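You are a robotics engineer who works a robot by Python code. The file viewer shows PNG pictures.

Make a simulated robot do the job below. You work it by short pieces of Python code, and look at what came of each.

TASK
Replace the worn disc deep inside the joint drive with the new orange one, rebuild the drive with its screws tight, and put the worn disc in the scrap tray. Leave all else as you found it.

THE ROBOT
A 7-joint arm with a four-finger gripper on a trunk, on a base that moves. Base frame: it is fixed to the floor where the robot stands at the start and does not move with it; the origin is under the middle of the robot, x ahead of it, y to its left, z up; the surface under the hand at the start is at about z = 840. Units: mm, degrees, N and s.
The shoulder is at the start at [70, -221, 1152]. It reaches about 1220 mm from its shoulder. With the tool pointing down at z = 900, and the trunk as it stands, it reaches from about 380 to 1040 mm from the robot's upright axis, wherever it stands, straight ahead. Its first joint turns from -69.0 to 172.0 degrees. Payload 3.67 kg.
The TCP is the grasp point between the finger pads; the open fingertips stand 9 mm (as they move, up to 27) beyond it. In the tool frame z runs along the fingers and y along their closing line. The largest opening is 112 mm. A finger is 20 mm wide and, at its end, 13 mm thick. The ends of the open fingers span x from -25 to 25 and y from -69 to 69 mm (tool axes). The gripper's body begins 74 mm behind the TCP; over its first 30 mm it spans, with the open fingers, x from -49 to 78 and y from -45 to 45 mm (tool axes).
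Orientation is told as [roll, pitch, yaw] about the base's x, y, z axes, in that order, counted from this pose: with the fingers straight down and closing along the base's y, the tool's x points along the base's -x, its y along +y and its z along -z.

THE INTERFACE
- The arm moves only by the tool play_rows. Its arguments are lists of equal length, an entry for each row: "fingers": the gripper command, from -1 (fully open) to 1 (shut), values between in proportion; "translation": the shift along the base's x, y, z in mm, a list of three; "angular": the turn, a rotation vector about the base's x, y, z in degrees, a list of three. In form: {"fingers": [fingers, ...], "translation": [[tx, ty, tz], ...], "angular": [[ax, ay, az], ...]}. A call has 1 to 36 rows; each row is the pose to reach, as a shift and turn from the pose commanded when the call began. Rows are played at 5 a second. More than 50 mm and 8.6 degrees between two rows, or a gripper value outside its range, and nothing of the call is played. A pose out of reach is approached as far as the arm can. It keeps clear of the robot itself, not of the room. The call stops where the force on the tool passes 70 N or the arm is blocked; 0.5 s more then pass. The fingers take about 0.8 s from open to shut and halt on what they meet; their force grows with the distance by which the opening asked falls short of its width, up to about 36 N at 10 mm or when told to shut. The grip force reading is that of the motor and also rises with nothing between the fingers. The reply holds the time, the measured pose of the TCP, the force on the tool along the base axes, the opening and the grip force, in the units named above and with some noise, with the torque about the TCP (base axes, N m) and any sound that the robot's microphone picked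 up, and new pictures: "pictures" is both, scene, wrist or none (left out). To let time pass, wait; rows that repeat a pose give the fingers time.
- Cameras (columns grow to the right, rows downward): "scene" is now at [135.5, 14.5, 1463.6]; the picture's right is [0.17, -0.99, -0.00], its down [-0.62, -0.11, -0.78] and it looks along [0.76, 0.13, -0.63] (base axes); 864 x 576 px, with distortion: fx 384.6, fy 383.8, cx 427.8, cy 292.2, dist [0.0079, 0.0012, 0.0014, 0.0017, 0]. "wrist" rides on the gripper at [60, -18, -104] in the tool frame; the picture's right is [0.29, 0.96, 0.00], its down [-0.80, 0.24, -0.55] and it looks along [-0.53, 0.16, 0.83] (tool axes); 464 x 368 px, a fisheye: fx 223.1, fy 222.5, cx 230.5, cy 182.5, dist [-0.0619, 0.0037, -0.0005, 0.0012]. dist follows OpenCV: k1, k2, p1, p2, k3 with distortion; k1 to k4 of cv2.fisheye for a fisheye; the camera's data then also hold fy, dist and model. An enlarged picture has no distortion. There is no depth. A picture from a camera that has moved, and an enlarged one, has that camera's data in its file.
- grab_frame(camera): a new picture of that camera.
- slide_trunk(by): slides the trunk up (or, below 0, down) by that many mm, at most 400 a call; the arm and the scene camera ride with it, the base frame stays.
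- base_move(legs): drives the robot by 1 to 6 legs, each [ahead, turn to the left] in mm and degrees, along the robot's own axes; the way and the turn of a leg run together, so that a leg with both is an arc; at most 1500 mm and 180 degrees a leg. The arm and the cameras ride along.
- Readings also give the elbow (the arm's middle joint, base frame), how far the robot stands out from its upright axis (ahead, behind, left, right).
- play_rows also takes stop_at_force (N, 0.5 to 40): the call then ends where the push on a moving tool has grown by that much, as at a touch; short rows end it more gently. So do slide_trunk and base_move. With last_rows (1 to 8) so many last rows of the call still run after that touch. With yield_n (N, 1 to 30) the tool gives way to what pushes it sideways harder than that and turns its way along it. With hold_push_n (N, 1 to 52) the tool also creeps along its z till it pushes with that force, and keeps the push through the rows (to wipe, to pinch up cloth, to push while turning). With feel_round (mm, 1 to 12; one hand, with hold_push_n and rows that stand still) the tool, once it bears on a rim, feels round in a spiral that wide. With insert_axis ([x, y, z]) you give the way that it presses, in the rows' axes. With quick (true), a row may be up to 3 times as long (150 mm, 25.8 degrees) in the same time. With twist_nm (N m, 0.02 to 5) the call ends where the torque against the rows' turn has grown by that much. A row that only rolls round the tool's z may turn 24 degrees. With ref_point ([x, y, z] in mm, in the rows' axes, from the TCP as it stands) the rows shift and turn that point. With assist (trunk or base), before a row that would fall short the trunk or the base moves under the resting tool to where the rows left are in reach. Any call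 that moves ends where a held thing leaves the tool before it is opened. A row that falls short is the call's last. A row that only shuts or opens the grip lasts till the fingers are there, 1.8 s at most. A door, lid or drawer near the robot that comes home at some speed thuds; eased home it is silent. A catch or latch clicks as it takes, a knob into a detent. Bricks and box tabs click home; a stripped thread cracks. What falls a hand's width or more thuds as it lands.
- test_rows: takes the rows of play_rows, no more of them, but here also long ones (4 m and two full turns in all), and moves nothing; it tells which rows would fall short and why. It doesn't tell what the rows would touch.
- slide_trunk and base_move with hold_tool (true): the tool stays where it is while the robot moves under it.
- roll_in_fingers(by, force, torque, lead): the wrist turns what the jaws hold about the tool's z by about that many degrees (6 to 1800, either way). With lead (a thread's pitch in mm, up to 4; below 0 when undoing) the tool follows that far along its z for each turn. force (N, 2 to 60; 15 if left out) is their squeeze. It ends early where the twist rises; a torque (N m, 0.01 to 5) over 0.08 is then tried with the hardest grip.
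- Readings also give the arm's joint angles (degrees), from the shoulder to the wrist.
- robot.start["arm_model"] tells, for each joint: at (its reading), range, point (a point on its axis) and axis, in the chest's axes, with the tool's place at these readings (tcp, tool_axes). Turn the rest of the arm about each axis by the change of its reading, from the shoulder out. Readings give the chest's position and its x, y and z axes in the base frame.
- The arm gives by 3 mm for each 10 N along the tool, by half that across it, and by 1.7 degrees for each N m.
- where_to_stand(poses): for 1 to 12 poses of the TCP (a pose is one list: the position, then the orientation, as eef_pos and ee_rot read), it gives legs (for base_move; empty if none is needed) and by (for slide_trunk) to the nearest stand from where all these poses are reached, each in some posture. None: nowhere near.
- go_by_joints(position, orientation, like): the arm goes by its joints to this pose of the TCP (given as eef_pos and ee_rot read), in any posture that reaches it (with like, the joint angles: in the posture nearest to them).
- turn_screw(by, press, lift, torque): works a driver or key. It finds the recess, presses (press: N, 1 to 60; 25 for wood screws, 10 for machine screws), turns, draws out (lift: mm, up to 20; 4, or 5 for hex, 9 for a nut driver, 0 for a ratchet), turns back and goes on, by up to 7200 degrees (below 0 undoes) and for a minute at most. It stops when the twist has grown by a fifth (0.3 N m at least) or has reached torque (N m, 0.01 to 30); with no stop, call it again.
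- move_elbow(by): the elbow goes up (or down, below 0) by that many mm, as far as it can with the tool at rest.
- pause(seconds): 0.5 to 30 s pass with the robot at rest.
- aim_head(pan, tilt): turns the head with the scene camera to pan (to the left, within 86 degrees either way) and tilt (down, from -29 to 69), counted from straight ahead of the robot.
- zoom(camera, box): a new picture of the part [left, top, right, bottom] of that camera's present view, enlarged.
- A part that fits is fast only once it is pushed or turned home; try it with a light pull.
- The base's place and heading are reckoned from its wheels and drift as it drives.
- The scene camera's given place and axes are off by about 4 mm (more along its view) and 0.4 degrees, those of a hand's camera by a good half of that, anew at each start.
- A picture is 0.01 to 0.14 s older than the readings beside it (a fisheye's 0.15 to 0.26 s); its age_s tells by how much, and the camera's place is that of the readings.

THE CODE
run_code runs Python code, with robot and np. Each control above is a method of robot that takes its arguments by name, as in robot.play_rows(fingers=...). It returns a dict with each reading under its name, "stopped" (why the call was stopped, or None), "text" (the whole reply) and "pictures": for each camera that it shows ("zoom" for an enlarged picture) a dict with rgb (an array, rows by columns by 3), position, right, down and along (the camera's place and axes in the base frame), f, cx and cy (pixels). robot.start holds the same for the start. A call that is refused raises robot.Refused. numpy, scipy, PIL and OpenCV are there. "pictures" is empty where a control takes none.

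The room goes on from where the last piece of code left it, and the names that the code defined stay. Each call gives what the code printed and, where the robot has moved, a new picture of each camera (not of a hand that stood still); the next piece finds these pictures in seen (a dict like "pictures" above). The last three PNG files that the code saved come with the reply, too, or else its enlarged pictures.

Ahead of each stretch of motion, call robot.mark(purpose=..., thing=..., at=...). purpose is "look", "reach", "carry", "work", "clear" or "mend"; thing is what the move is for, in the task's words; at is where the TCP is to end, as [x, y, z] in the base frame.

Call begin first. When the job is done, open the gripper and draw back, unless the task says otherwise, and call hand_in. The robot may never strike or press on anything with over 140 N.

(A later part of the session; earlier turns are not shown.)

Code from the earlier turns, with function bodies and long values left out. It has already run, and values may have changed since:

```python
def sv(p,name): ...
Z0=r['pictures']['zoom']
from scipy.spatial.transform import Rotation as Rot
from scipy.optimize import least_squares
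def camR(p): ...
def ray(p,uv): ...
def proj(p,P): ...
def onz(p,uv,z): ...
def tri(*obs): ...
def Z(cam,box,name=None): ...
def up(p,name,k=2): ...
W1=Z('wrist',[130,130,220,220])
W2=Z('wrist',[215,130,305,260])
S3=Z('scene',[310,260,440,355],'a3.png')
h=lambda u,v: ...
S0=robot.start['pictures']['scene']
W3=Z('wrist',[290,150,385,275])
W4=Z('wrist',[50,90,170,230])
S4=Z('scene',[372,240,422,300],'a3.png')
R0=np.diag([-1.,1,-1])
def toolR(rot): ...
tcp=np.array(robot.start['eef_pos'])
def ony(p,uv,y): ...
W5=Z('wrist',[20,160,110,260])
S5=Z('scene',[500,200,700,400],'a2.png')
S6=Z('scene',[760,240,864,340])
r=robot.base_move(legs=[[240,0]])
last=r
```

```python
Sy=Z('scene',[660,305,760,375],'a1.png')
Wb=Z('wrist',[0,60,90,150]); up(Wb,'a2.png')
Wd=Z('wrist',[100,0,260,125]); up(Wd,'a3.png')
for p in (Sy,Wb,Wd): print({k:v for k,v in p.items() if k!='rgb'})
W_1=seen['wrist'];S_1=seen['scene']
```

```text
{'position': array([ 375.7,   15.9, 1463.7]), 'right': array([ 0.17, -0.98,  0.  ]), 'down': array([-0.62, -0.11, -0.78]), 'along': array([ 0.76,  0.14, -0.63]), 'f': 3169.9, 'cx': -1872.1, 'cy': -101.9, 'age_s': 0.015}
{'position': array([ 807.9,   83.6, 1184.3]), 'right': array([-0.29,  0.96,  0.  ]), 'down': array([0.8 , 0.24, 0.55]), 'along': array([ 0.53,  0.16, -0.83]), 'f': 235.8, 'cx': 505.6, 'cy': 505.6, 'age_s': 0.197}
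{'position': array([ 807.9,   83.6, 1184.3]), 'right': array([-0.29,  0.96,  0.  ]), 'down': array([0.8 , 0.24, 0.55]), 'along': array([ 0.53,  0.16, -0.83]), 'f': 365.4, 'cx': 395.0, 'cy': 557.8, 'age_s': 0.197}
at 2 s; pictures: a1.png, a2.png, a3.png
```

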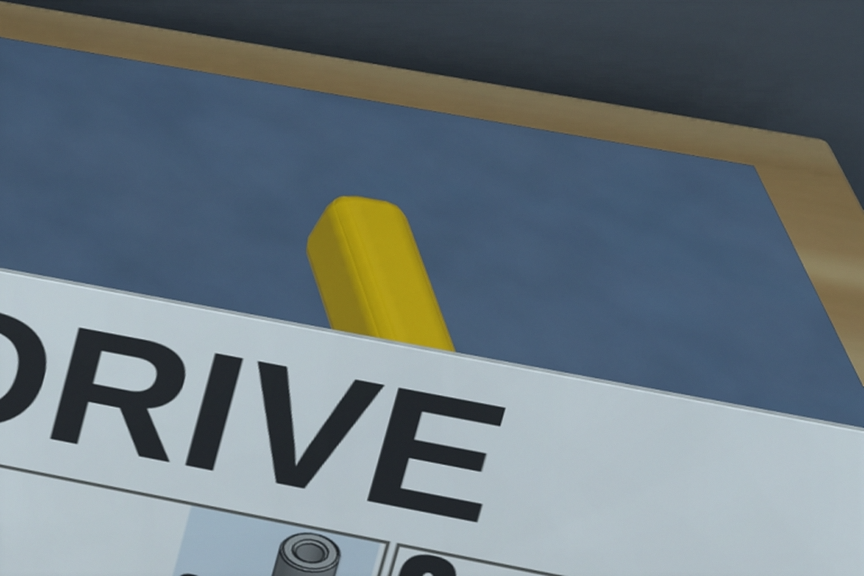

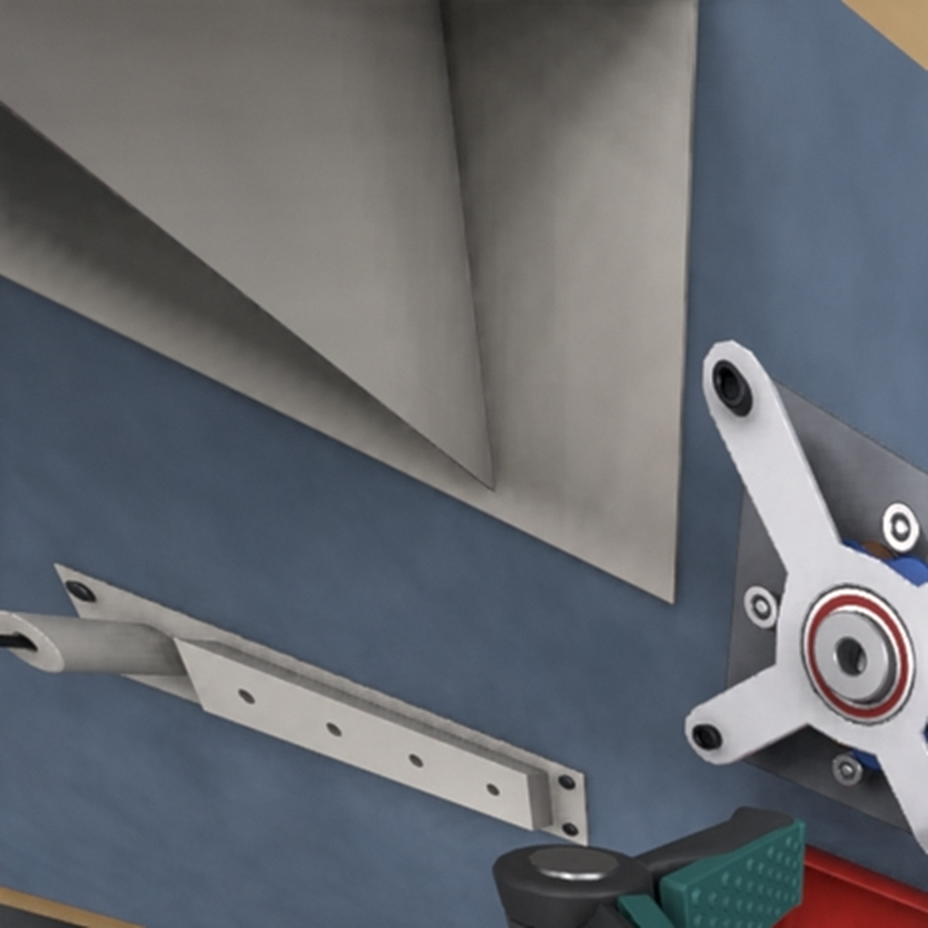

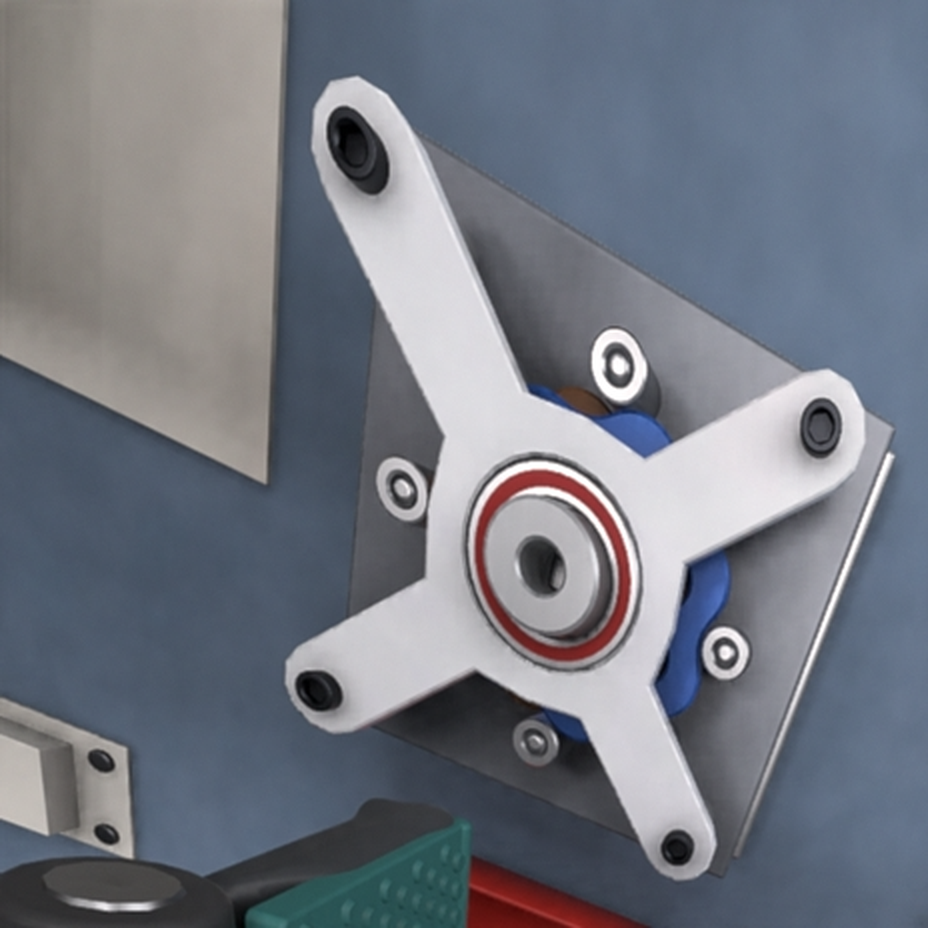

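```python
Wy=Z('wrist',[0,70,40,130]); up(Wy,'a1.png')
Sy2=Z('scene',[685,320,725,355],'a2.png')
Sd=Z('scene',[415,325,525,450],'a3.png')
for p in (Wy,Sy2,Sd): print({k:v for k,v in p.items() if k!='rgb'})
```

```text
{'position': array([ 807.9,   83.6, 1184.3]), 'right': array([-0.29,  0.96,  0.  ]), 'down': array([0.8 , 0.24, 0.55]), 'along': array([ 0.53,  0.16, -0.83]), 'f': 260.0, 'cx': 557.4, 'cy': 557.4, 'age_s': 0.197}
{'position': array([ 375.7,   15.9, 1463.7]), 'right': array([ 0.17, -0.98,  0.  ]), 'down': array([-0.62, -0.11, -0.78]), 'along': array([ 0.76,  0.14, -0.63]), 'f': 6022.9, 'cx': -3872.1, 'cy': -413.5, 'age_s': 0.015}
{'position': array([ 375.7,   15.9, 1463.7]), 'right': array([ 0.17, -0.98,  0.  ]), 'down': array([-0.62, -0.11, -0.78]), 'along': array([ 0.76,  0.14, -0.63]), 'f': 1773.8, 'cx': 238.0, 'cy': -151.3, 'age_s': 0.015}
at 2 s; pictures: a1.png, a2.png, a3.png
```

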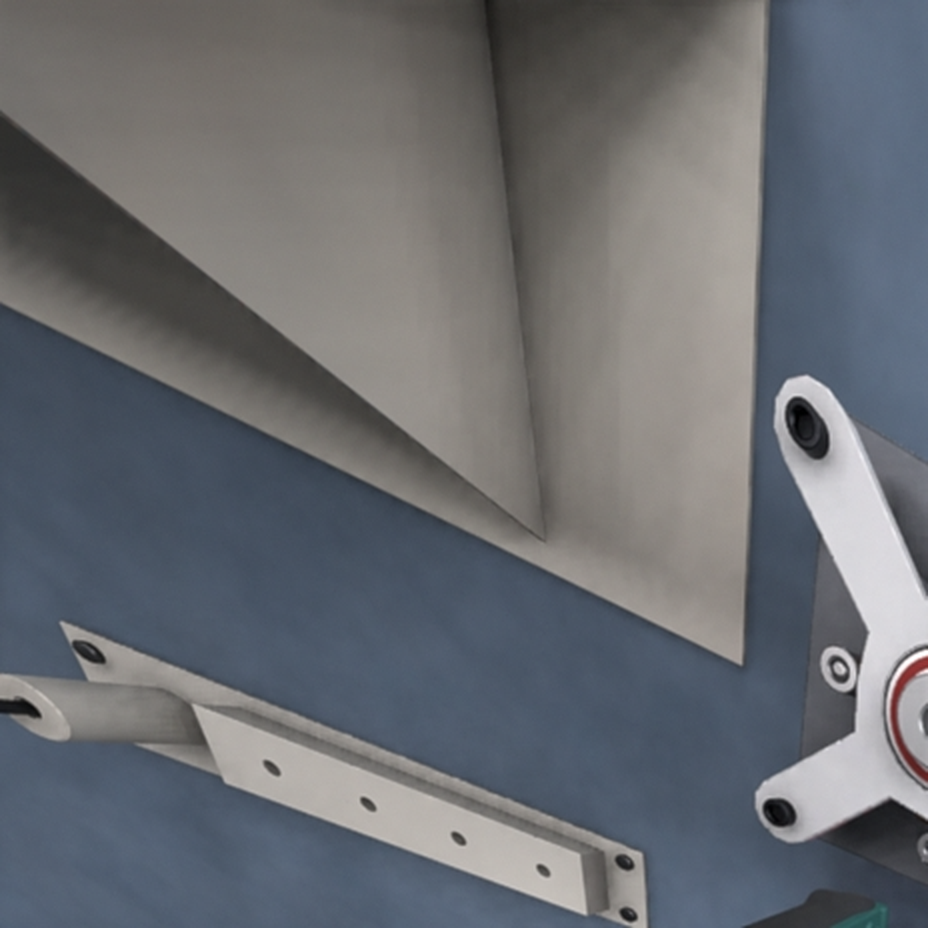

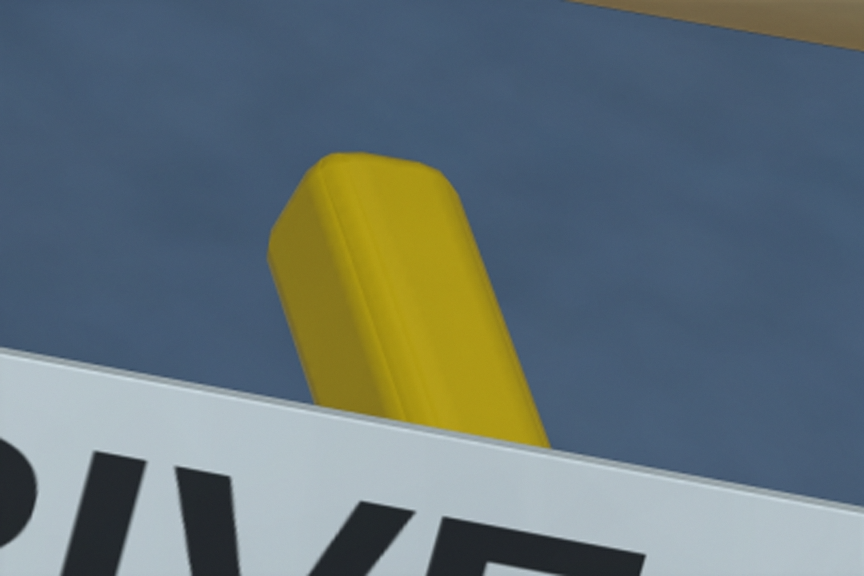

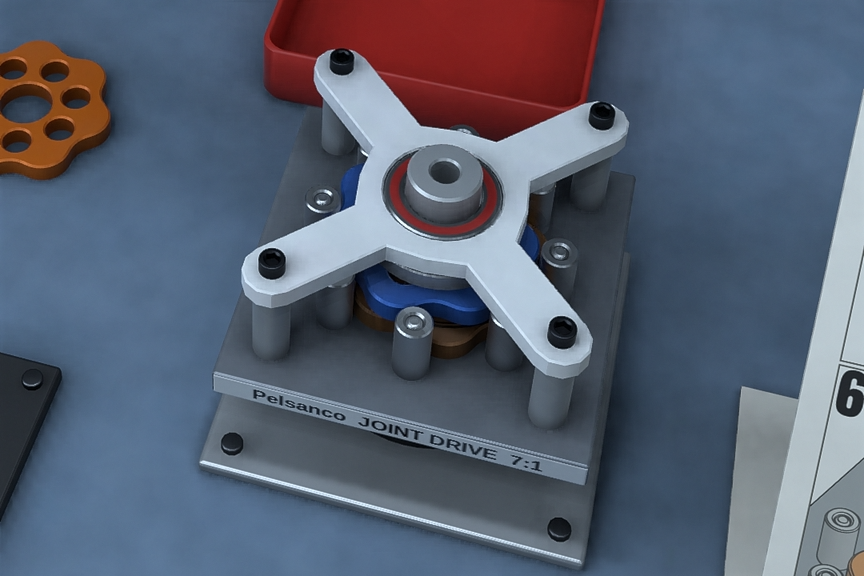

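```python
pairs={'sNL':((Sd,(271,257)),(Wd,h(821,426))),
'sNR':((Sd,(562,326)),(Wd,h(351,141))),
'sFR':((Sd,(602,110)),(Wd,h(315,690))),
'sFL':((Sd,(341,56)),(Wd,h(675,848))),
'hub':((Sd,(445,171)),(Wd,h(541,566))),
'rN':((Sd,(413,322)),(Wd,h(619,366))),
'rL':((Sd,(322,199)),(Wd,h(725,653))),
'rR':((Sd,(559,252)),(Wd,h(401,490))),
'plNL':((Sd,(214,373)),(Wd,h(893,430))),
'foot':((Sd,(741,387)),(Wd,h(268,484))),
}
PT={}
for k,v in pairs.items():
    PT[k],e=tri(*v); print(k,PT[k],e)
for k in ['sNL','sNR','sFR','sFL']: print(k,np.linalg.norm((PT[k]-PT['hub'])[:2]),np.degrees(np.arctan2(*(PT[k]-PT['hub'])[[1,0]])))
for k in ['rN','rL','rR']: print(k,np.linalg.norm((PT[k]-PT['hub'])[:2]),np.degrees(np.arctan2(*(PT[k]-PT['hub'])[[1,0]])))
print('hole a',tri((W4,h(118,695)),(Wb,h(246,695))),tri((W4,h(222,722)),(Wb,h(334,729))))
for z in (855,860,865):
    print(z,[onz(Wy,h(*uv),z) for uv in [(271,768),(368,804),(459,838),(543,871)]])
print('bolts',[onz(Wy,h(*uv),846) for uv in [(87,650),(624,861),(628,914)]])
print('tube base',onz(Wy,h(185,716),843))
for z in (890,900,910,920): print('tube top',z,onz(Wy,h(32,708),z))
for z in (1020,1040,1060,1080): print('handle top',z,onz(Sy2,(362,200),z))
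```

```text
sNL [768.44  76.32 953.27] [2.78, 2.78]
sNR [756.04 -27.1  953.16] [2.4, 2.4]
sFR [860.43 -39.66 951.23] [1.95, 1.95]
sFL [872.32  64.06 951.49] [2.07, 2.07]
hub [814.14  18.29 957.59] [2.44, 2.44]
rN [768.33  23.93 927.08] [2.64, 2.64]
rL [819.68  64.21 926.29] [2.64, 2.64]
rR [809.21 -27.7  926.62] [1.88, 1.88]
plNL [753.94  95.   899.8 ] [3.13, 3.13]
foot [ 821.8  -109.4   842.14] [2.24, 2.24]
sNL 73.86462602744365 128.21901082218338
sNR 73.72261646527001 -142.00290013967933
sFR 74.1709402178888 -51.376636173833575
sFL 74.02440779745537 38.190269430789
rN 46.148253340113364 172.97308375227124
rL 46.2524175187936 83.11775323528926
rR 46.254541443395674 -96.11185375556218
hole a (array([ 917.6 , -277.51,  890.46]), [10.81, 10.81]) (array([ 922.31, -242.23,  889.8 ]), [11.28, 11.28])
855 [array([ 936.79, -341.24,  855.  ]), array([ 941.28, -300.11,  855.  ]), array([ 945.91, -259.02,  855.  ]), array([ 951.42, -218.92,  855.  ])]
860 [array([ 934.84, -334.79,  860.  ]), array([ 939.26, -294.29,  860.  ]), array([ 943.81, -253.82,  860.  ]), array([ 949.24, -214.33,  860.  ])]
865 [array([ 932.88, -328.34,  865.  ]), array([ 937.23, -288.46,  865.  ]), array([ 941.72, -248.62,  865.  ]), array([ 947.06, -209.73,  865.  ])]
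bolts [array([ 908.  , -411.56,  846.  ]), array([ 935.34, -179.98,  846.  ]), array([ 967.7 , -183.86,  846.  ])]
tube base [ 927.06 -386.73  843.  ]
tube top 890 [ 926.99 -385.37  890.  ]
tube top 900 [ 922.94 -369.43  900.  ]
tube top 910 [ 918.89 -353.5   910.  ]
tube top 920 [ 914.85 -337.56  920.  ]
handle top 1020 [ 889.62 -339.08 1020.  ]
handle top 1040 [ 866.46 -323.07 1040.  ]
handle top 1060 [ 843.29 -307.07 1060.  ]
handle top 1080 [ 820.12 -291.07 1080.  ]
at 2 s; pictures: none, as the robot has not moved
```

```python
for i in range(4):
    r=robot.grab_frame(camera='wrist'); print(r['text'], {k:v for k,v in r.items() if k not in('pictures','text')}, r['pictures']['wrist']['position'], r['pictures']['wrist']['along'].tolist())
p0=np.array(last['eef_pos'])
for P,yaw in [([925,-368,1060],-6.5),([925,-368,970],-6.5),([760,-30,1080],-6.5),([760,-30,1080],-100),([760,-30,1080],90),([1070,25,880],0),([710,200,890],0),([950,400,870],0)]:
    t=robot.test_rows(fingers=[-1],translation=[list(np.array(P)-p0)],angular=[[0,0,yaw]])
    print(P,yaw,t['text'])
```

```text
taken {'stopped': None, 'taken': ''} [ 807.9   83.6 1184.3] [0.5303, 0.162, -0.8323]
taken {'stopped': None, 'taken': ''} [ 807.9   83.6 1184.3] [0.5303, 0.162, -0.8323]
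taken {'stopped': None, 'taken': ''} [ 807.9   83.6 1184.3] [0.5303, 0.162, -0.8323]
taken {'stopped': None, 'taken': ''} [ 807.9   83.6 1184.3] [0.5303, 0.162, -0.8323]
[925, -368, 1060] -6.5 every row is in reach
[925, -368, 970] -6.5 every row is in reach
[760, -30, 1080] -6.5 every row is in reach
[760, -30, 1080] -100 every row is in reach
[760, -30, 1080] 90 every row is in reach
[1070, 25, 880] 0 every row is in reach
[710, 200, 890] 0 every row is in reach
[950, 400, 870] 0 every row is in reach
at 2 s; pictures: scene, wrist
```

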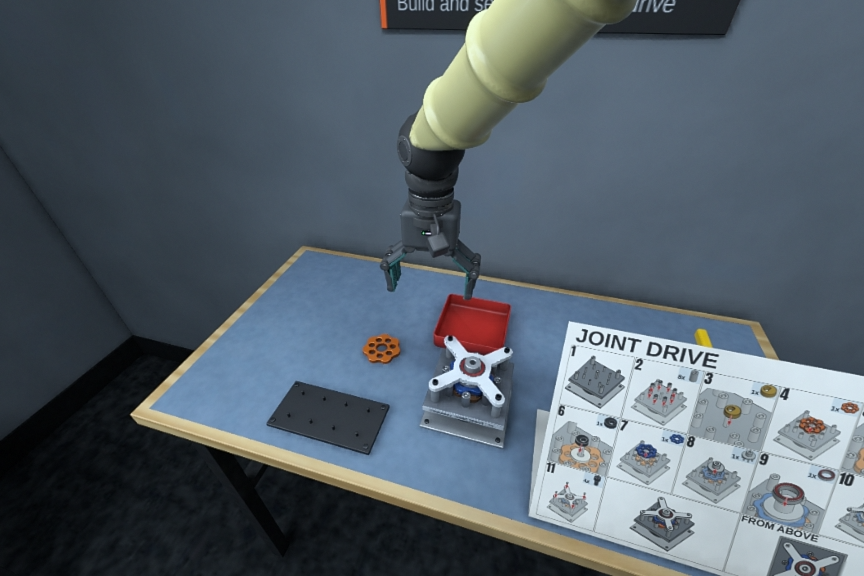

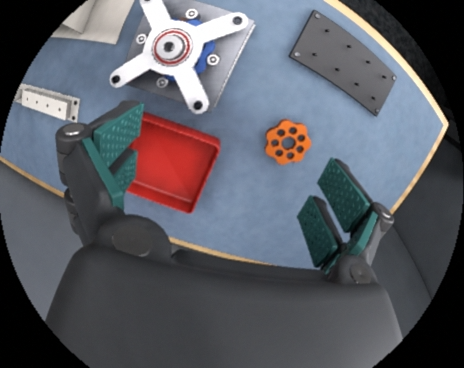

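```python
cmd={'p':np.array([868.8,100.6,1079.]),'R':Rot.from_euler('z',0.26,degrees=True),'f':-1.}
LOG=[]
def fw(w): return float(np.clip(1-2*w/112,-1,1))
def Ry(yaw,roll=0,pitch=0): return Rot.from_euler('xyz',[roll,pitch,yaw],degrees=True)
def show(r,tag=''):
    global last
    last=r
    e=np.array(r['eef_pos'])-cmd['p']
    LOG.append((cmd['p'].copy(),cmd['R'].as_euler('xyz',degrees=True),r['eef_pos'],r['ee_rot'],r['contact_force'],r['joint angles']))
    print(tag,'t',r['time_s'],'cmd',cmd['p'],cmd['R'].as_euler('xyz',degrees=True),'err',e,'rot',r['ee_rot'],'F',r['contact_force'],'M',r['moment'],'w',r['width'],'g',r['grasp_force'],'q',r['joint angles'],'STOP:' if r['stopped'] else '',r['stopped'] or '')
    known=('time_s','eef_pos','ee_rot','contact_force:','moment','width','grasp_force','joint angles','elbow','trunk travel','robot x','stands out','chest','head pan')
    for l in r['text'].split('\n'):
        if not l.startswith(known): print('   |',l)
def play(P,Rs,F,**kw):
    tr=[[float(v) for v in (p-cmd['p'])] for p in P]
    an=[[float(v) for v in np.degrees((R*cmd['R'].inv()).as_rotvec())] for R in Rs]
    r=robot.play_rows(fingers=[float(f) for f in F],translation=tr,angular=an,**kw)
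    cmd['p']=np.array(P[-1],float);cmd['R']=Rs[-1];cmd['f']=F[-1]
    if r['stopped']:
        cmd['p']=np.array(r['eef_pos']);cmd['R']=Rot.from_euler('xyz',r['ee_rot'],degrees=True)
    show(r); return r
def plan(pts,R=None,f=None,v=42,acc=14,blend=30,rspan=(0,1),fspan=(0,1),vend=None):
    W=[cmd['p']]+[np.array(p,float) for p in pts]
    D=[W[0]]
    for i in range(1,len(W)-1):
        a,b,c=W[i-1],W[i],W[i+1]
        bl=blend[i-1] if hasattr(blend,'__len__') else blend
        l1=np.linalg.norm(b-a);l2=np.linalg.norm(c-b)
        d1=min(bl,l1*(0.5 if i>1 else 0.9));d2=min(bl,l2*(0.5 if i<len(W)-2 else 0.9))
        s=b+(a-b)/l1*d1;e=b+(c-b)/l2*d2
        for t in np.linspace(0,1,12): D.append((1-t)**2*s+2*t*(1-t)*b+t*t*e)
    D.append(W[-1]);D=np.array(D)
    S=np.r_[0,np.cumsum(np.linalg.norm(np.diff(D,axis=0),axis=1))];L=S[-1]
    R=R or cmd['R']; f=cmd['f'] if f is None else f
    rv=(R*cmd['R'].inv()).as_rotvec()
    ta=min(v/acc,np.sqrt(max(L,1e-6)/acc)); n=max(2,int(np.ceil(L/(acc*ta)+ta))) if L>1e-3 else 2
    while True:
        t=np.arange(1,n+1)/n; a=min(0.5,max(ta/n,0.2))
        u=np.where(t<a,t*t/(2*a),np.where(t>1-a,1-a-(1-t)**2/(2*a),t-a/2))/(1-a)
        ur=np.clip((u-rspan[0])/(rspan[1]-rspan[0]),0,1)
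        if np.degrees(np.linalg.norm(rv))*np.diff(np.r_[0,ur]).max()<8.4 and L*np.diff(np.r_[0,u]).max()<min(49,v*1.1): break
        n+=1
    P=[np.array([np.interp(x*L,S,D[:,k]) for k in range(3)]) for x in u]
    Rs=[Rot.from_rotvec(rv*x)*cmd['R'] for x in ur]
    uf=np.clip((u-fspan[0])/(fspan[1]-fspan[0]),0,1)
    F=[cmd['f']+(f-cmd['f'])*x for x in uf]
    return P,Rs,F
def go(pts,R=None,f=None,kw={},hold=0,**k):
    P,Rs,F=plan(pts,R,f,**k)
    P+= [P[-1]]*hold; Rs+=[Rs[-1]]*hold; F+=[F[-1]]*hold
    for i in range(0,len(P),36):
        r=play(P[i:i+36],Rs[i:i+36],F[i:i+36],**kw)
        if r['stopped']: break
    return r
def tag(p):
    p['cmd']=(cmd['p'].copy(),cmd['R']); return p
for p in (Wb,Wd,Wy,W_1): tag(p)
_Z=Z
def Z(cam,box,name=None,k=2):
    p=_Z(cam,box)
    if name: (up(p,name,k) if cam=='wrist' else sv(p,name))
    p['cam']=cam
    return tag(p)
robot.mark(purpose='reach',thing='hex driver',at=[925,-368,1065])
r=go([[915,-100,1085],[925,-368,1065]],R=Ry(-6.5),f=fw(60),blend=120)
```

```text
t 5.9 cmd [ 925. -368. 1065.] [ 0.   0.  -6.5] err [ 0.4  0.8 -0.5] rot [0.3, -0.1, -6.5] F [-0.1, -0.3, -0.1] M [0.02, 0.0, 0.01] w 60.1 g 0.1 q [155.8, 24.9, 2.4, 108.5, -31.1, -50.3, 19.3]  
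   | joints allow a turn about the tool's z of: [180.0, -220.0]
at 6 s; pictures: scene, wrist
```

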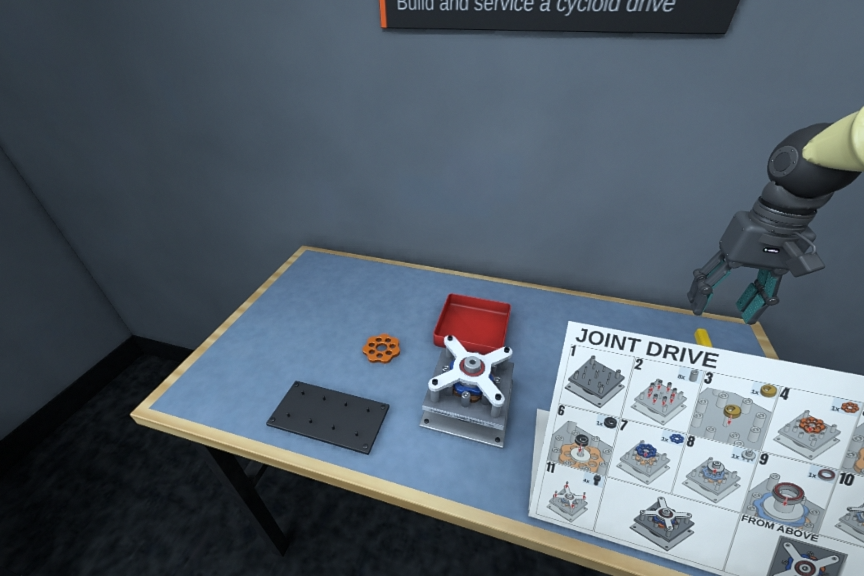

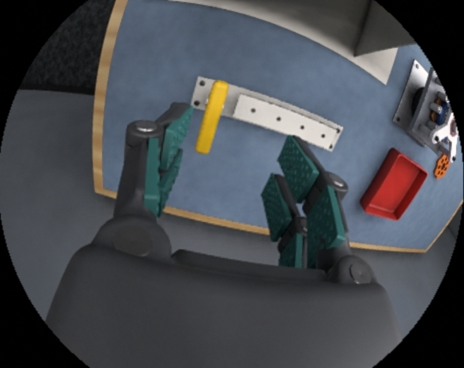

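```python
W6=Z('wrist',[165,65,265,165],'a1.png')
W7=Z('wrist',[180,40,360,200],'a2.png')
S7=Z('scene',[670,250,800,360],'a3.png')
for p in (W6,W7,S7): print({k:v for k,v in p.items() if k!='rgb'})
```

```text
{'position': array([ 860.5, -378.6, 1168.3]), 'right': array([-0.18,  0.98,  0.  ]), 'down': array([0.82, 0.15, 0.56]), 'along': array([ 0.55,  0.1 , -0.83]), 'f': 854.6, 'cx': 304.3, 'cy': 531.5, 'age_s': 0.207, 'cam': 'wrist', 'cmd': (array([ 925., -368., 1065.]), Rotation.from_matrix(array([[ 0.99,  0.11,  0.  ],
                            [-0.11,  0.99, -0.  ],
                            [-0.  ,  0.  ,  1.  ]])))}
{'position': array([ 860.5, -378.6, 1168.3]), 'right': array([-0.18,  0.98,  0.  ]), 'down': array([0.82, 0.15, 0.56]), 'along': array([ 0.55,  0.1 , -0.83]), 'f': 406.7, 'cx': 113.9, 'cy': 406.3, 'age_s': 0.207, 'cam': 'wrist', 'cmd': (array([ 925., -368., 1065.]), Rotation.from_matrix(array([[ 0.99,  0.11,  0.  ],
                            [-0.11,  0.99, -0.  ],
                            [-0.  ,  0.  ,  1.  ]])))}
{'position': array([ 376.2,   15.5, 1463.4]), 'right': array([ 0.17, -0.98, -0.  ]), 'down': array([-0.62, -0.11, -0.77]), 'along': array([ 0.76,  0.14, -0.63]), 'f': 2021.1, 'cx': -1165.1, 'cy': 222.4, 'age_s': 0.025, 'cam': 'scene', 'cmd': (array([ 925., -368., 1065.]), Rotation.from_matrix(array([[ 0.99,  0.11,  0.  ],
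                            [-0.11,  0.99, -0.  ],
                            [-0.  ,  0.  ,  1.  ]])))}
at 6 s; pictures: a1.png, a2.png, a3.png
```

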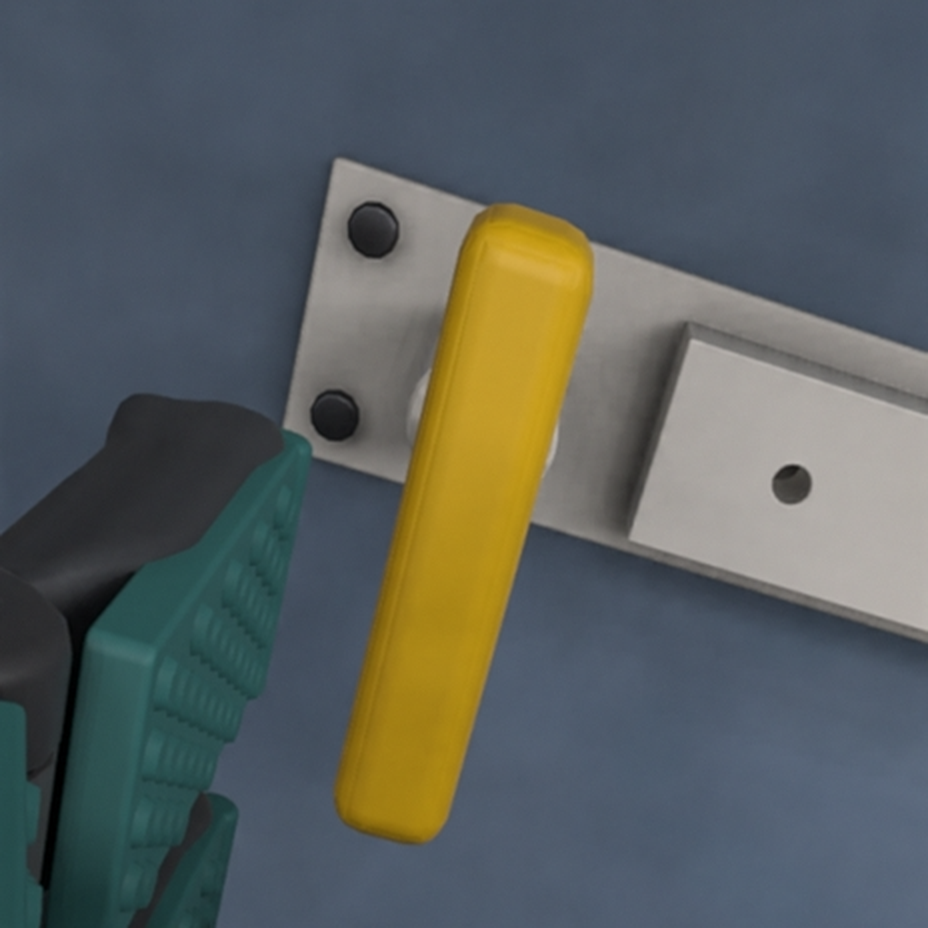

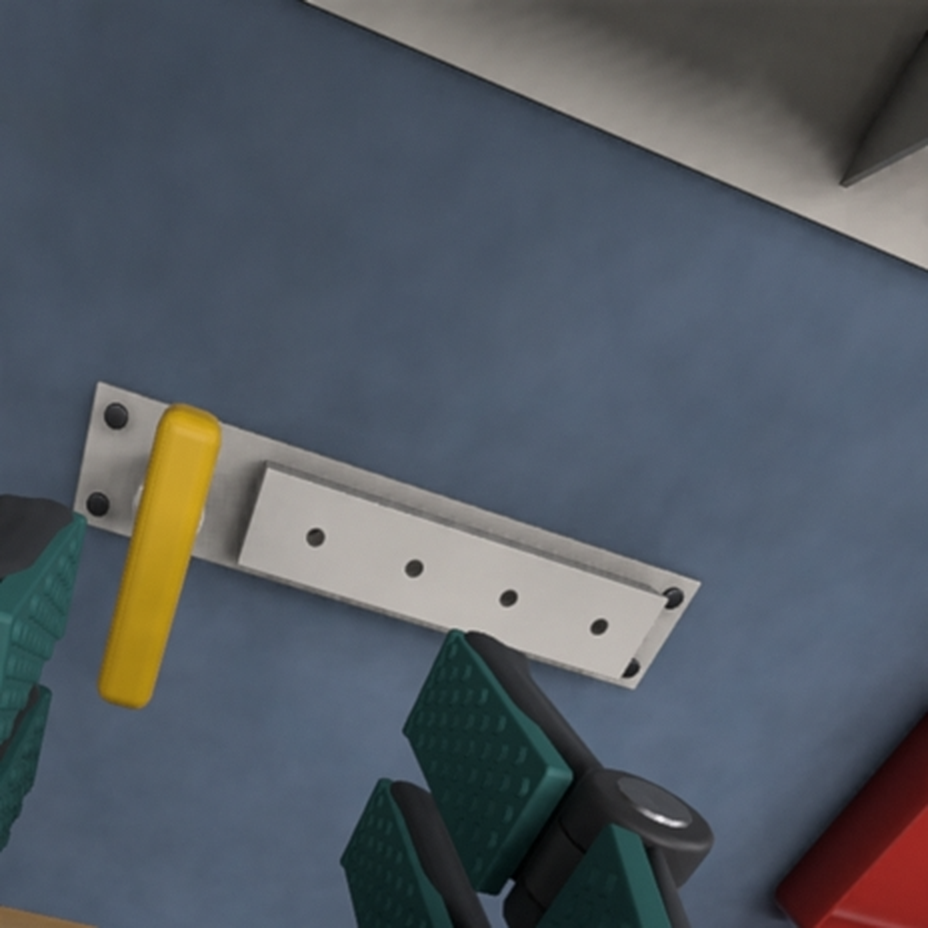

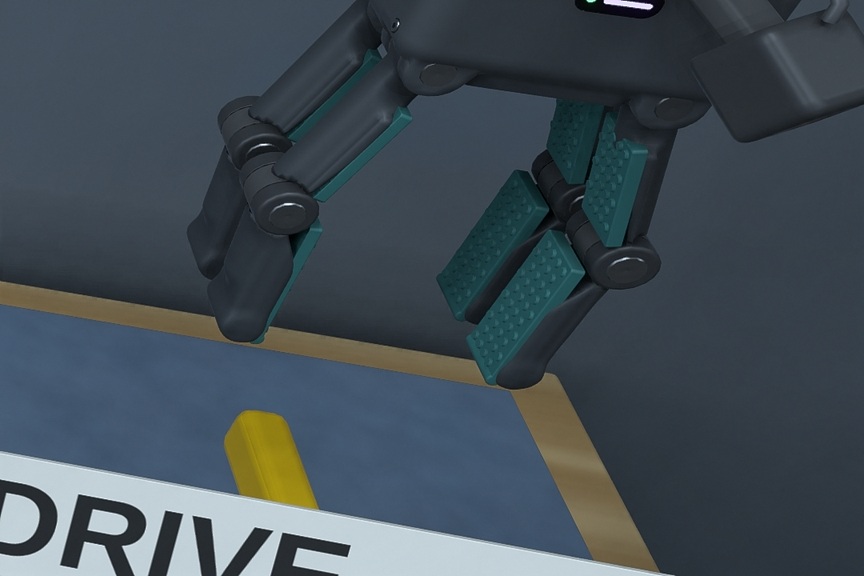

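```python
print('far end',tri((Sy2,(385,158)),(W6,h(388,836))))
for a,b in zip([(271,768),(368,804),(459,838),(543,871)],[(316,537),(414,568),(508,598),(599,627)]):
    print('hole',tri((Wy,h(*a)),(W7,h(*b))))
for a,b in zip([(87,650),(624,861),(628,914)],[(116,416),(674,598),(630,669)]):
    print('bolt',tri((Wy,h(*a)),(W7,h(*b))))
for z in (960,965,970):
    print(z,[onz(W6,h(*uv),z) for uv in [(533,232),(388,840),(456,270),(592,290),(337,795),(450,810)]])
for z in (890,900): print('tube',z,onz(W6,h(407,420),z),onz(W6,h(558,445),z))
Rt=cmd['R'].as_matrix()@R0
def toolplane(p,uv,axis,val,pose=None):
    P0,R=pose or p['cmd']; Rt=R.as_matrix()@R0
    o,d=ray(p,uv);o=Rt.T@(o-P0);d=Rt.T@d
    return o+d*(val-o[axis])/d[axis]
for uv in [(450,632),(403,733),(380,780),(342,862)]: print(toolplane(W7,h(*uv),1,30))
for uv in [(312,447),(263,693),(236,810)]: print(toolplane(W6,h(*uv),1,-30))
for uv in [(487,380),(466,341),(458,317),(437,279)]: print('scene',toolplane(S7,uv,1,-30))
```

```text
far end (array([ 964.37, -389.3 ,  963.29]), [0.97, 0.97])
hole (array([ 934.75, -331.27,  862.9 ]), [0.99, 0.99])
hole (array([ 939.49, -292.06,  862.11]), [1.02, 1.02])
hole (array([ 944.35, -252.61,  861.39]), [1.04, 1.04])
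hole (array([ 949.33, -213.02,  861.59]), [0.72, 0.72])
bolt (array([ 909.28, -409.39,  847.62]), [1.7, 1.7])
bolt (array([ 936.49, -180.04,  846.11]), [1.12, 1.12])
bolt (array([ 968.67, -183.82,  846.32]), [1.02, 1.02])
960 [array([ 890.43, -381.08,  960.  ]), array([ 967.51, -388.81,  960.  ]), array([ 895.79, -388.96,  960.  ]), array([ 895.11, -373.63,  960.  ]), array([ 962.12, -396.18,  960.  ]), array([ 961.62, -381.15,  960.  ])]
965 [array([ 889.71, -381.02,  965.  ]), array([ 964.94, -388.56,  965.  ]), array([ 894.94, -388.71,  965.  ]), array([ 894.27, -373.75,  965.  ]), array([ 959.68, -395.76,  965.  ]), array([ 959.19, -381.09,  965.  ])]
970 [array([ 889.  , -380.96,  970.  ]), array([ 962.37, -388.32,  970.  ]), array([ 894.09, -388.46,  970.  ]), array([ 893.44, -373.87,  970.  ]), array([ 957.24, -395.34,  970.  ]), array([ 956.77, -381.03,  970.  ])]
tube 890 [ 930.41 -397.18  890.  ] [ 929.94 -373.31  890.  ]
tube 900 [ 927.9  -396.51  900.  ] [ 927.44 -373.5   900.  ]
[27.22 30.   19.52]
[ 8.59 30.   19.1 ]
[-1.37 30.   19.37]
[-20.   30.   18.9]
[ 22.34 -30.    37.96]
[  0.71 -30.    37.94]
[ -9.11 -30.    34.32]
scene [ 27.53 -30.    20.47]
scene [  8.75 -30.    21.18]
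scene [ -1.21 -30.    19.88]
scene [-21.07 -30.    20.79]
at 6 s; pictures: none, as the robot has not moved
```

```python
robot.mark(purpose='reach',thing='hex key',at=[929,-385,962])
r=go([[929,-385,1002]],R=Ry(-6.0),f=fw(36))
W8=Z('wrist',[165,75,305,235],'a1.png')
S8=Z('scene',[660,280,780,370],'a3.png')
for p in (W8,S8): print({k:v for k,v in p.items() if k not in('rgb','cmd')})
def mount(p):
    P0,R=p['cmd'];Rt=R.as_matrix()@R0
    return Rt.T@(p['position']-P0), camR(p)@Rt
W3['cmd']=W4['cmd']=W1['cmd']=W2['cmd']=(np.array([629,97,1079.]),Ry(0))
for p in (W3,Wd,W6,W8):
    t,Rm=mount(p); print(t,np.round(Rm,4).tolist())
```

```text
t 7.9 cmd [ 929. -385. 1002.] [ 0.  0. -6.] err [ 0.6  0.1 -0.5] rot [0.2, 0.2, -6.1] F [-0.7, -0.4, -0.5] M [0.02, -0.01, 0.02] w 35.6 g 0.0 q [150.7, 26.0, 1.2, 108.6, -33.4, -45.1, 19.0]  
   | joints allow a turn about the tool's z of: [210.0, -210.0]
{'position': array([ 867.9, -395.9, 1107. ]), 'right': array([-0.18,  0.98,  0.  ]), 'down': array([0.82, 0.15, 0.55]), 'along': array([ 0.54,  0.1 , -0.83]), 'f': 568.2, 'cx': 217.3, 'cy': 320.1, 'age_s': 0.185, 'cam': 'wrist'}
{'position': array([ 376.1,   15.3, 1463.2]), 'right': array([ 0.17, -0.98, -0.  ]), 'down': array([-0.62, -0.11, -0.78]), 'along': array([ 0.76,  0.14, -0.63]), 'f': 2468.4, 'cx': -1424.9, 'cy': 80.1, 'age_s': 0.037, 'cam': 'scene'}
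[  61.8  -18.5 -103.5] [[0.2878, 0.9577, -0.0008], [-0.7963, 0.2388, -0.5558], [-0.5321, 0.1605, 0.8313]]
[  60.98  -16.72 -105.3 ] [[0.2868, 0.958, -0.0007], [-0.7974, 0.2383, -0.5544], [-0.531, 0.1596, 0.8322]]
[  62.89  -17.83 -103.3 ] [[0.2892, 0.9573, -0.003], [-0.7953, 0.2386, -0.5573], [-0.5328, 0.1636, 0.8303]]
[  59.63  -17.23 -105.  ] [[0.2858, 0.9583, -0.0038], [-0.7987, 0.236, -0.5535], [-0.5295, 0.1613, 0.8329]]
at 8 s; pictures: scene, wrist, a1.png, a3.png
```

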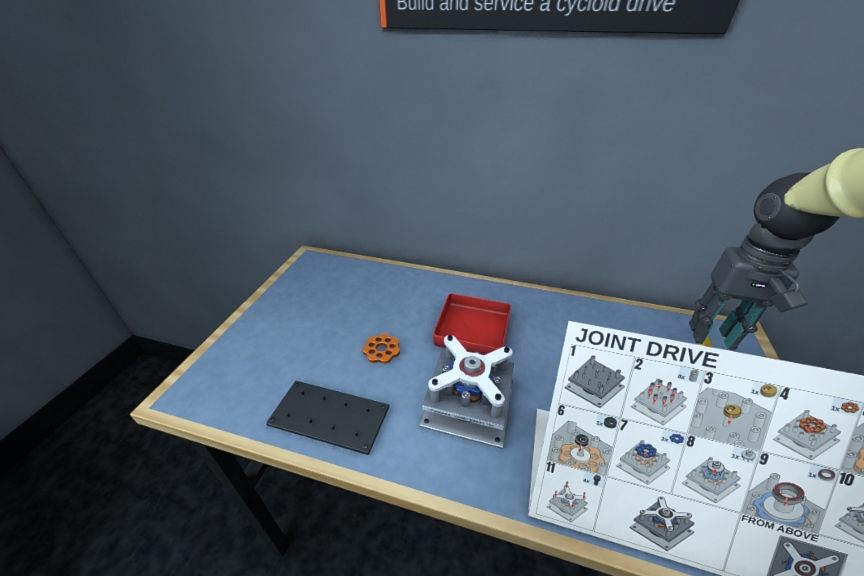

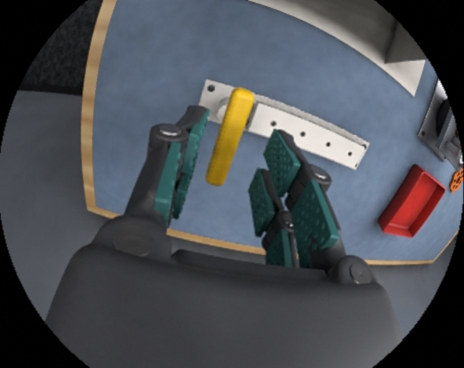

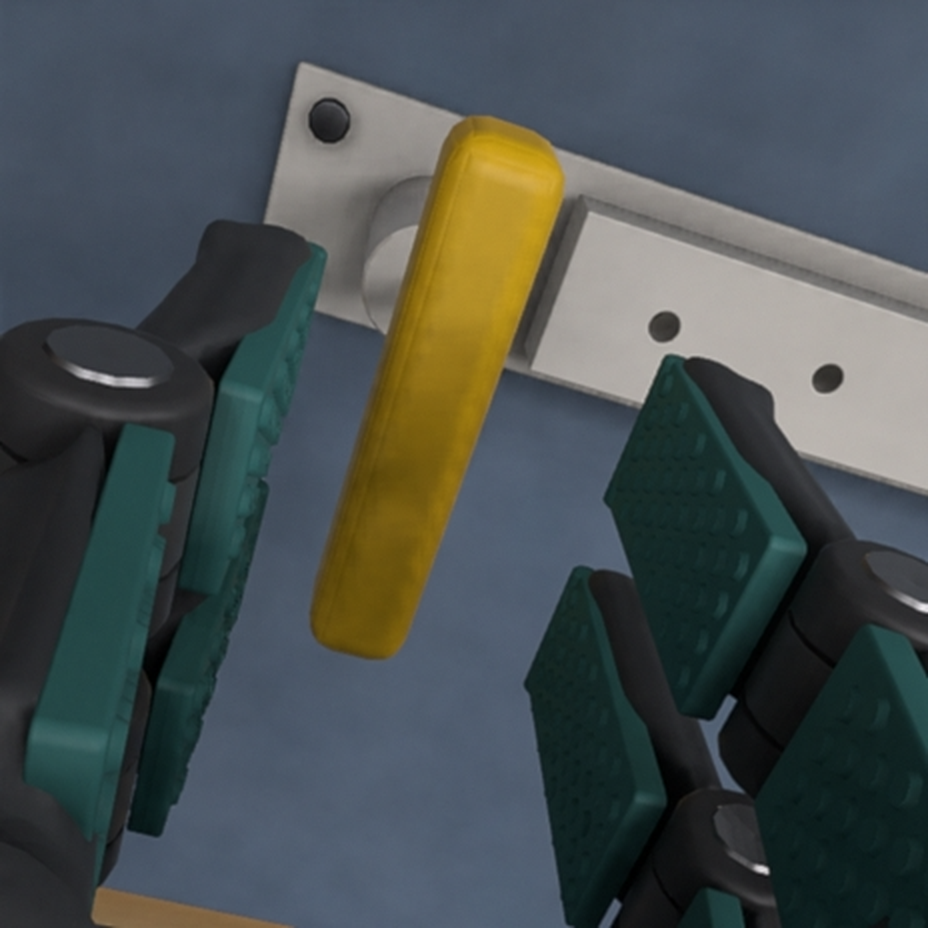

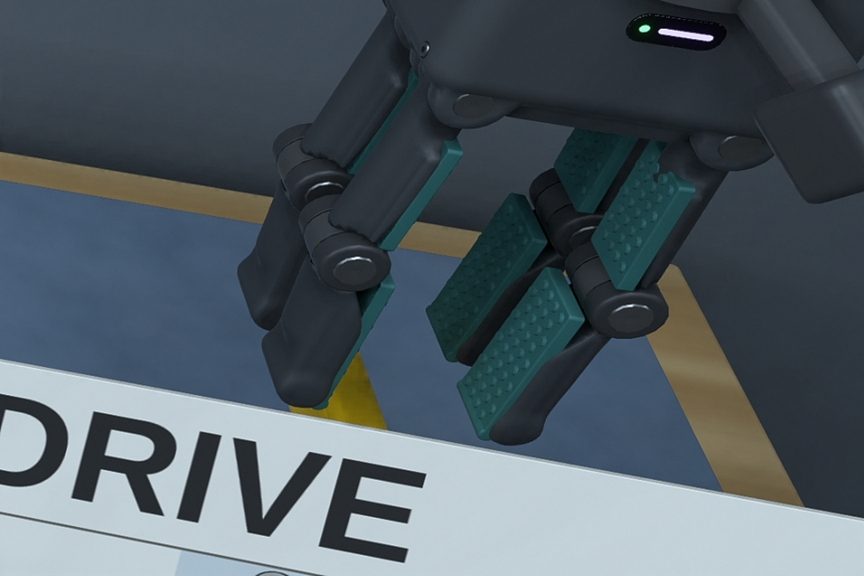

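```python
Rm0=np.mean([mount(p)[1] for p in (W3,Wd,W6,W8)],axis=0);U,S,Vt=np.linalg.svd(Rm0);Rm0=U@Vt
tm0=np.array([60.5,-18,-104.])
Rs0=camR(Sd); ts0=np.array([376.0,15.6,1463.5])
Rs00=camR(Z0); ts00=np.array([135.5,14.5,1463.6])
for p in (Z0,S3,S4): p['cam']='scene';p['st']=0;p['cmd']=W1['cmd']
for p in (W1,W2,W3,W4): p['cam']='wrist';p['st']=0
for p in (Wb,Wd,Wy): p['cam']='wrist'
for p in (Sd,Sy2): p['cam']='scene';p['cmd']=Wd['cmd']
OBS=[]   # (pic, name, uv, sigma)
def ob(p,sig=1.0,**d):
    for k,uv in d.items(): OBS.append((p,k,np.array(h(*uv) if p['cam']=='wrist' else uv,float),sig*(0.6 if p['cam']=='wrist' else 1)))
ob(Z0,bNL=(203,432),bNR=(562,504),sNL=(254,191),rN=(405,265),plNL=(187,333),sNR=(566,247),sFR=(607,66),hub=(437,113),rR=(562,207))
ob(W1,bNL=(775,387),bNR=(77,131),sNL=(601,767),rN=(289,584),plNL=(785,524),rL=(502,878))
ob(S3,kNR=(569,502),kFR=(640,356),pN4=(523,448),pN3=(408,425),pF4=(569,358),pF3=(459,337),disc=(614,122))
ob(W2,kNR=(496,133),kFR=(355,378),pN4=(553,228),pN3=(704,289),pF4=(460,378),pF3=(603,432),disc=(332,751))
ob(Sd,sNL=(271,257),sNR=(562,326),sFR=(602,110),sFL=(341,56),hub=(445,171),rN=(413,322),rL=(322,199),rR=(559,252),plNL=(214,373),foot=(741,387),bNL=(232,441),bNR=(559,527),kFR=(32,377),disc=(26,102))
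ob(Wd,sNL=(821,426),sNR=(351,141),sFR=(315,690),sFL=(675,848),hub=(541,566),rN=(619,366),rL=(725,653),rR=(401,490),plNL=(893,430),foot=(268,484),hb2=(101,761),hb3=(106,834))
ob(Wy,h1=(271,768),h2=(368,804),h3=(459,838),h4=(543,871),hb2=(624,861),hb3=(628,914),foot=(743,665))
ob(W7,h1=(316,537),h2=(414,568),h3=(508,598),h4=(599,627),hb1=(116,416),hb2=(674,598))
ob(W6,h1=(791,484),hb1=(373,231),hc=(336,156))
ob(W8,h1=(665,327),h2=(828,378),hb1=(329,121),hc=(300,62))
PAD=[]  # (pic, x, side, width, uv)
def pad(p,w,side,*L):
    for x,uv in L: PAD.append((p,x,side,w,np.array(h(*uv) if p['cam']=='wrist' else uv,float)))
pad(W3,112,1,(1,(310,78)),(2,(214,232)),(-2,(163,300)),(-1,(88,425)))
pad(W4,112,-1,(1,(780,252)),(2,(773,412)),(-2,(768,490)))
pad(W7,60,1,(1,(450,632)),(2,(403,733)),(-2,(380,780)),(-1,(342,862)))
pad(W8,36,1,(1,(666,356)),(2,(604,498)),(-2,(573,568)),(-1,(525,685)))
pad(S7,60,-1,(1,(487,380)),(2,(466,341)),(-2,(448,313)),(-1,(437,279)))
pad(S8,36,-1,(1,(479,437)),(2,(457,387)),(-2,(445,359)),(-1,(426,309)))
CAL={}
def key(p): return tuple(np.round(np.r_[p['cmd'][0],p['cmd'][1].as_rotvec()],3))
def rv(x): return Rot.from_rotvec(np.radians(x)).as_matrix()
def campose(p,c,dv=None):
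    if p['cam']=='wrist':
        P0,R=p['cmd'];Rt=R.as_matrix()@R0
        if dv is not None: P0=P0+dv[:3];Rt=rv(dv[3:])@Rt
        pos=P0+Rt@(tm0+c['w'][:3]);Rc=rv(c['w'][3:])@Rm0@Rt.T
    else:
        t,Rc=(ts00,Rs00) if p.get('st',1)==0 else (ts0,Rs0)
        pos=t+c['s'][:3];Rc=rv(c['s'][3:])@Rc
    if p.get('st',1)==0:
        Q=rv([0,0,c['o'][2]]);pos=Q@pos+[c['o'][0],c['o'][1],0];Rc=Rc@Q.T
    return pos,Rc
def pj(p,pos,Rc,X):
    x=Rc@(X-pos);return np.array([x[0]/x[2]*p['f']+p['cx'],x[1]/x[2]*p['f']+p['cy']])
def C(p,own=True):
    pos,Rc=campose(p,CAL,CAL['v'].get(key(p)) if own else None)
    q=dict(p);q['position']=pos;q['right'],q['down'],q['along']=Rc;return q
def bundle(verbose=True):
    names=sorted({o[1] for o in OBS if sum(1 for q in OBS if q[1]==o[1])>1})
    O=[o for o in OBS if o[1] in names]
    views=sorted({key(o[0]) for o in O if o[0]['cam']=='wrist'}|{key(o[0]) for o in PAD})
    ws=sorted({o[3] for o in PAD})
    X0=[tri(*[(o[0],o[2]) for o in O if o[1]==n])[0] for n in names]
    def un(x):
        c={'w':x[:6],'s':x[6:12],'o':x[12:15],'pad':x[15:18]};i=18
        c['tip']=dict(zip(ws,x[i:i+len(ws)]));i+=len(ws)
        c['v']={k:x[i+6*j:i+6*j+6] for j,k in enumerate(views)};i+=6*len(views)
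        c['X']={n:x[i+3*j:i+3*j+3] for j,n in enumerate(names)}
        return c
    def res(x):
        c=un(x);R=[];cache={}
        def cp(p):
            if id(p) not in cache: cache[id(p)]=campose(p,c,c['v'].get(key(p)))
            return cache[id(p)]
        for p,n,uv,s in O: R+=list((pj(p,*cp(p),c['X'][n])-uv)/s)
        for p,k,side,w,uv in PAD:
            P0,Rr=p['cmd'];dv=c['v'][key(p)];Rt=rv(dv[3:])@Rr.as_matrix()@R0
            X=P0+dv[:3]+Rt@np.array([np.sign(k)*c['pad'][abs(k)-1],side*(w/2+c['pad'][2]),c['tip'][w]])
            if p.get('st',1)==0: X=rv([0,0,c['o'][2]])@X+[c['o'][0],c['o'][1],0]
            R+=list((pj(p,*cp(p),X)-uv)/1.5)
        R+=list(c['w']/[1.5,1.5,2,.25,.25,.25])+list(c['s']/[4,4,4,.4,.4,.4])+list(c['o']/[5,5,.5])+list((c['pad']-[24.5,5.3,0.5])/0.7)+[(c['tip'][112]-9)/0.7]
        for k in views: R+=list(c['v'][k]/[.4,.4,.4,.08,.08,.08])
        return np.array(R)
    x0=np.r_[np.zeros(15),24.5,5.3,0.5,[27-18*(w/112)**2 for w in ws],np.zeros(6*len(views)),np.ravel(X0)]
    s=least_squares(res,x0,loss='soft_l1',f_scale=2)
    CAL.update(un(s.x));r=res(s.x)
    if verbose:
        print('rms',np.sqrt(np.mean(r[:2*len(O)]**2)),np.sqrt(np.mean(r[2*len(O):2*len(O)+2*len(PAD)]**2)))
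        for k in('w','s','o','pad','tip'):print(k,CAL[k])
        for k in views:print(np.array(k[:3]),CAL['v'][k])
        for i,o in enumerate(O):
            if np.hypot(*r[2*i:2*i+2])>3:print('bad',o[1],o[0]['cam'],r[2*i:2*i+2])
bundle()
for k,v in CAL['X'].items():print(k,v)
print('far end',tri((C(Sy2),(385,158)),(C(W6),h(388,836)),(C(W8),h(356,655))))
print('near end',tri((C(W6),h(533,228)),(C(W8),h(508,142))))
```

```text
rms 0.3935024232032212 1.2535473740367575
w [ 1.4  -1.81 -0.93 -0.09 -0.25  0.17]
s [-3.57  0.05  2.34 -0.1   0.18 -0.31]
o [-1.13  1.14  0.03]
pad [25.2   5.52  1.57]
tip {36: np.float64(26.144191859711405), 60: np.float64(24.90037567687561), 112: np.float64(9.182853014245225)}
[ 629.   97. 1079.] [-0.18 -0.01 -0.25  0.03  0.02 -0.04]
[ 868.8  100.6 1079. ] [ 0.24 -0.02  0.13 -0.02 -0.04  0.04]
[ 925. -368. 1065.] [-0.33  0.03  0.24  0.02  0.06  0.04]
[ 929. -385. 1002.] [ 0.31  0.   -0.15 -0.02 -0.02 -0.03]
bNL [757.97  89.79 849.19]
bNR [743.28 -37.57 849.23]
disc [915.01 215.53 851.87]
foot [ 820.9  -108.28  843.13]
h1 [ 935.35 -332.55  861.43]
h2 [ 939.62 -292.78  861.17]
h3 [ 944.31 -253.16  860.84]
h4 [ 948.94 -213.4   861.3 ]
hb1 [ 910.95 -411.43  844.23]
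hb2 [ 936.11 -180.35  846.1 ]
hb3 [ 821.94   56.16 1152.96]
hc [ 900.64 -418.74  845.27]
hub [812.83  18.81 959.59]
kFR [770.92 173.46 852.14]
kNR [691.97 182.86 851.51]
pF3 [764.6  243.54 857.51]
pF4 [758.4  198.36 858.95]
pN3 [714.76 249.33 857.62]
pN4 [709.21 204.11 858.56]
plNL [752.83  95.46 900.88]
rL [818.23  64.52 928.44]
rN [767.41  24.13 928.43]
rR [808.12 -27.08 928.12]
sFL [869.96  64.36 954.52]
sFR [858.76 -38.62 953.41]
sNL [767.3   76.33 953.86]
sNR [755.4  -26.85 953.8 ]
far end (array([ 967.13, -390.96,  958.38]), [1.22, 0.78, 0.46])
near end (array([ 891.08, -383.13,  949.08]), [0.15, 0.15])
at 8 s; pictures: none, as the robot has not moved
```

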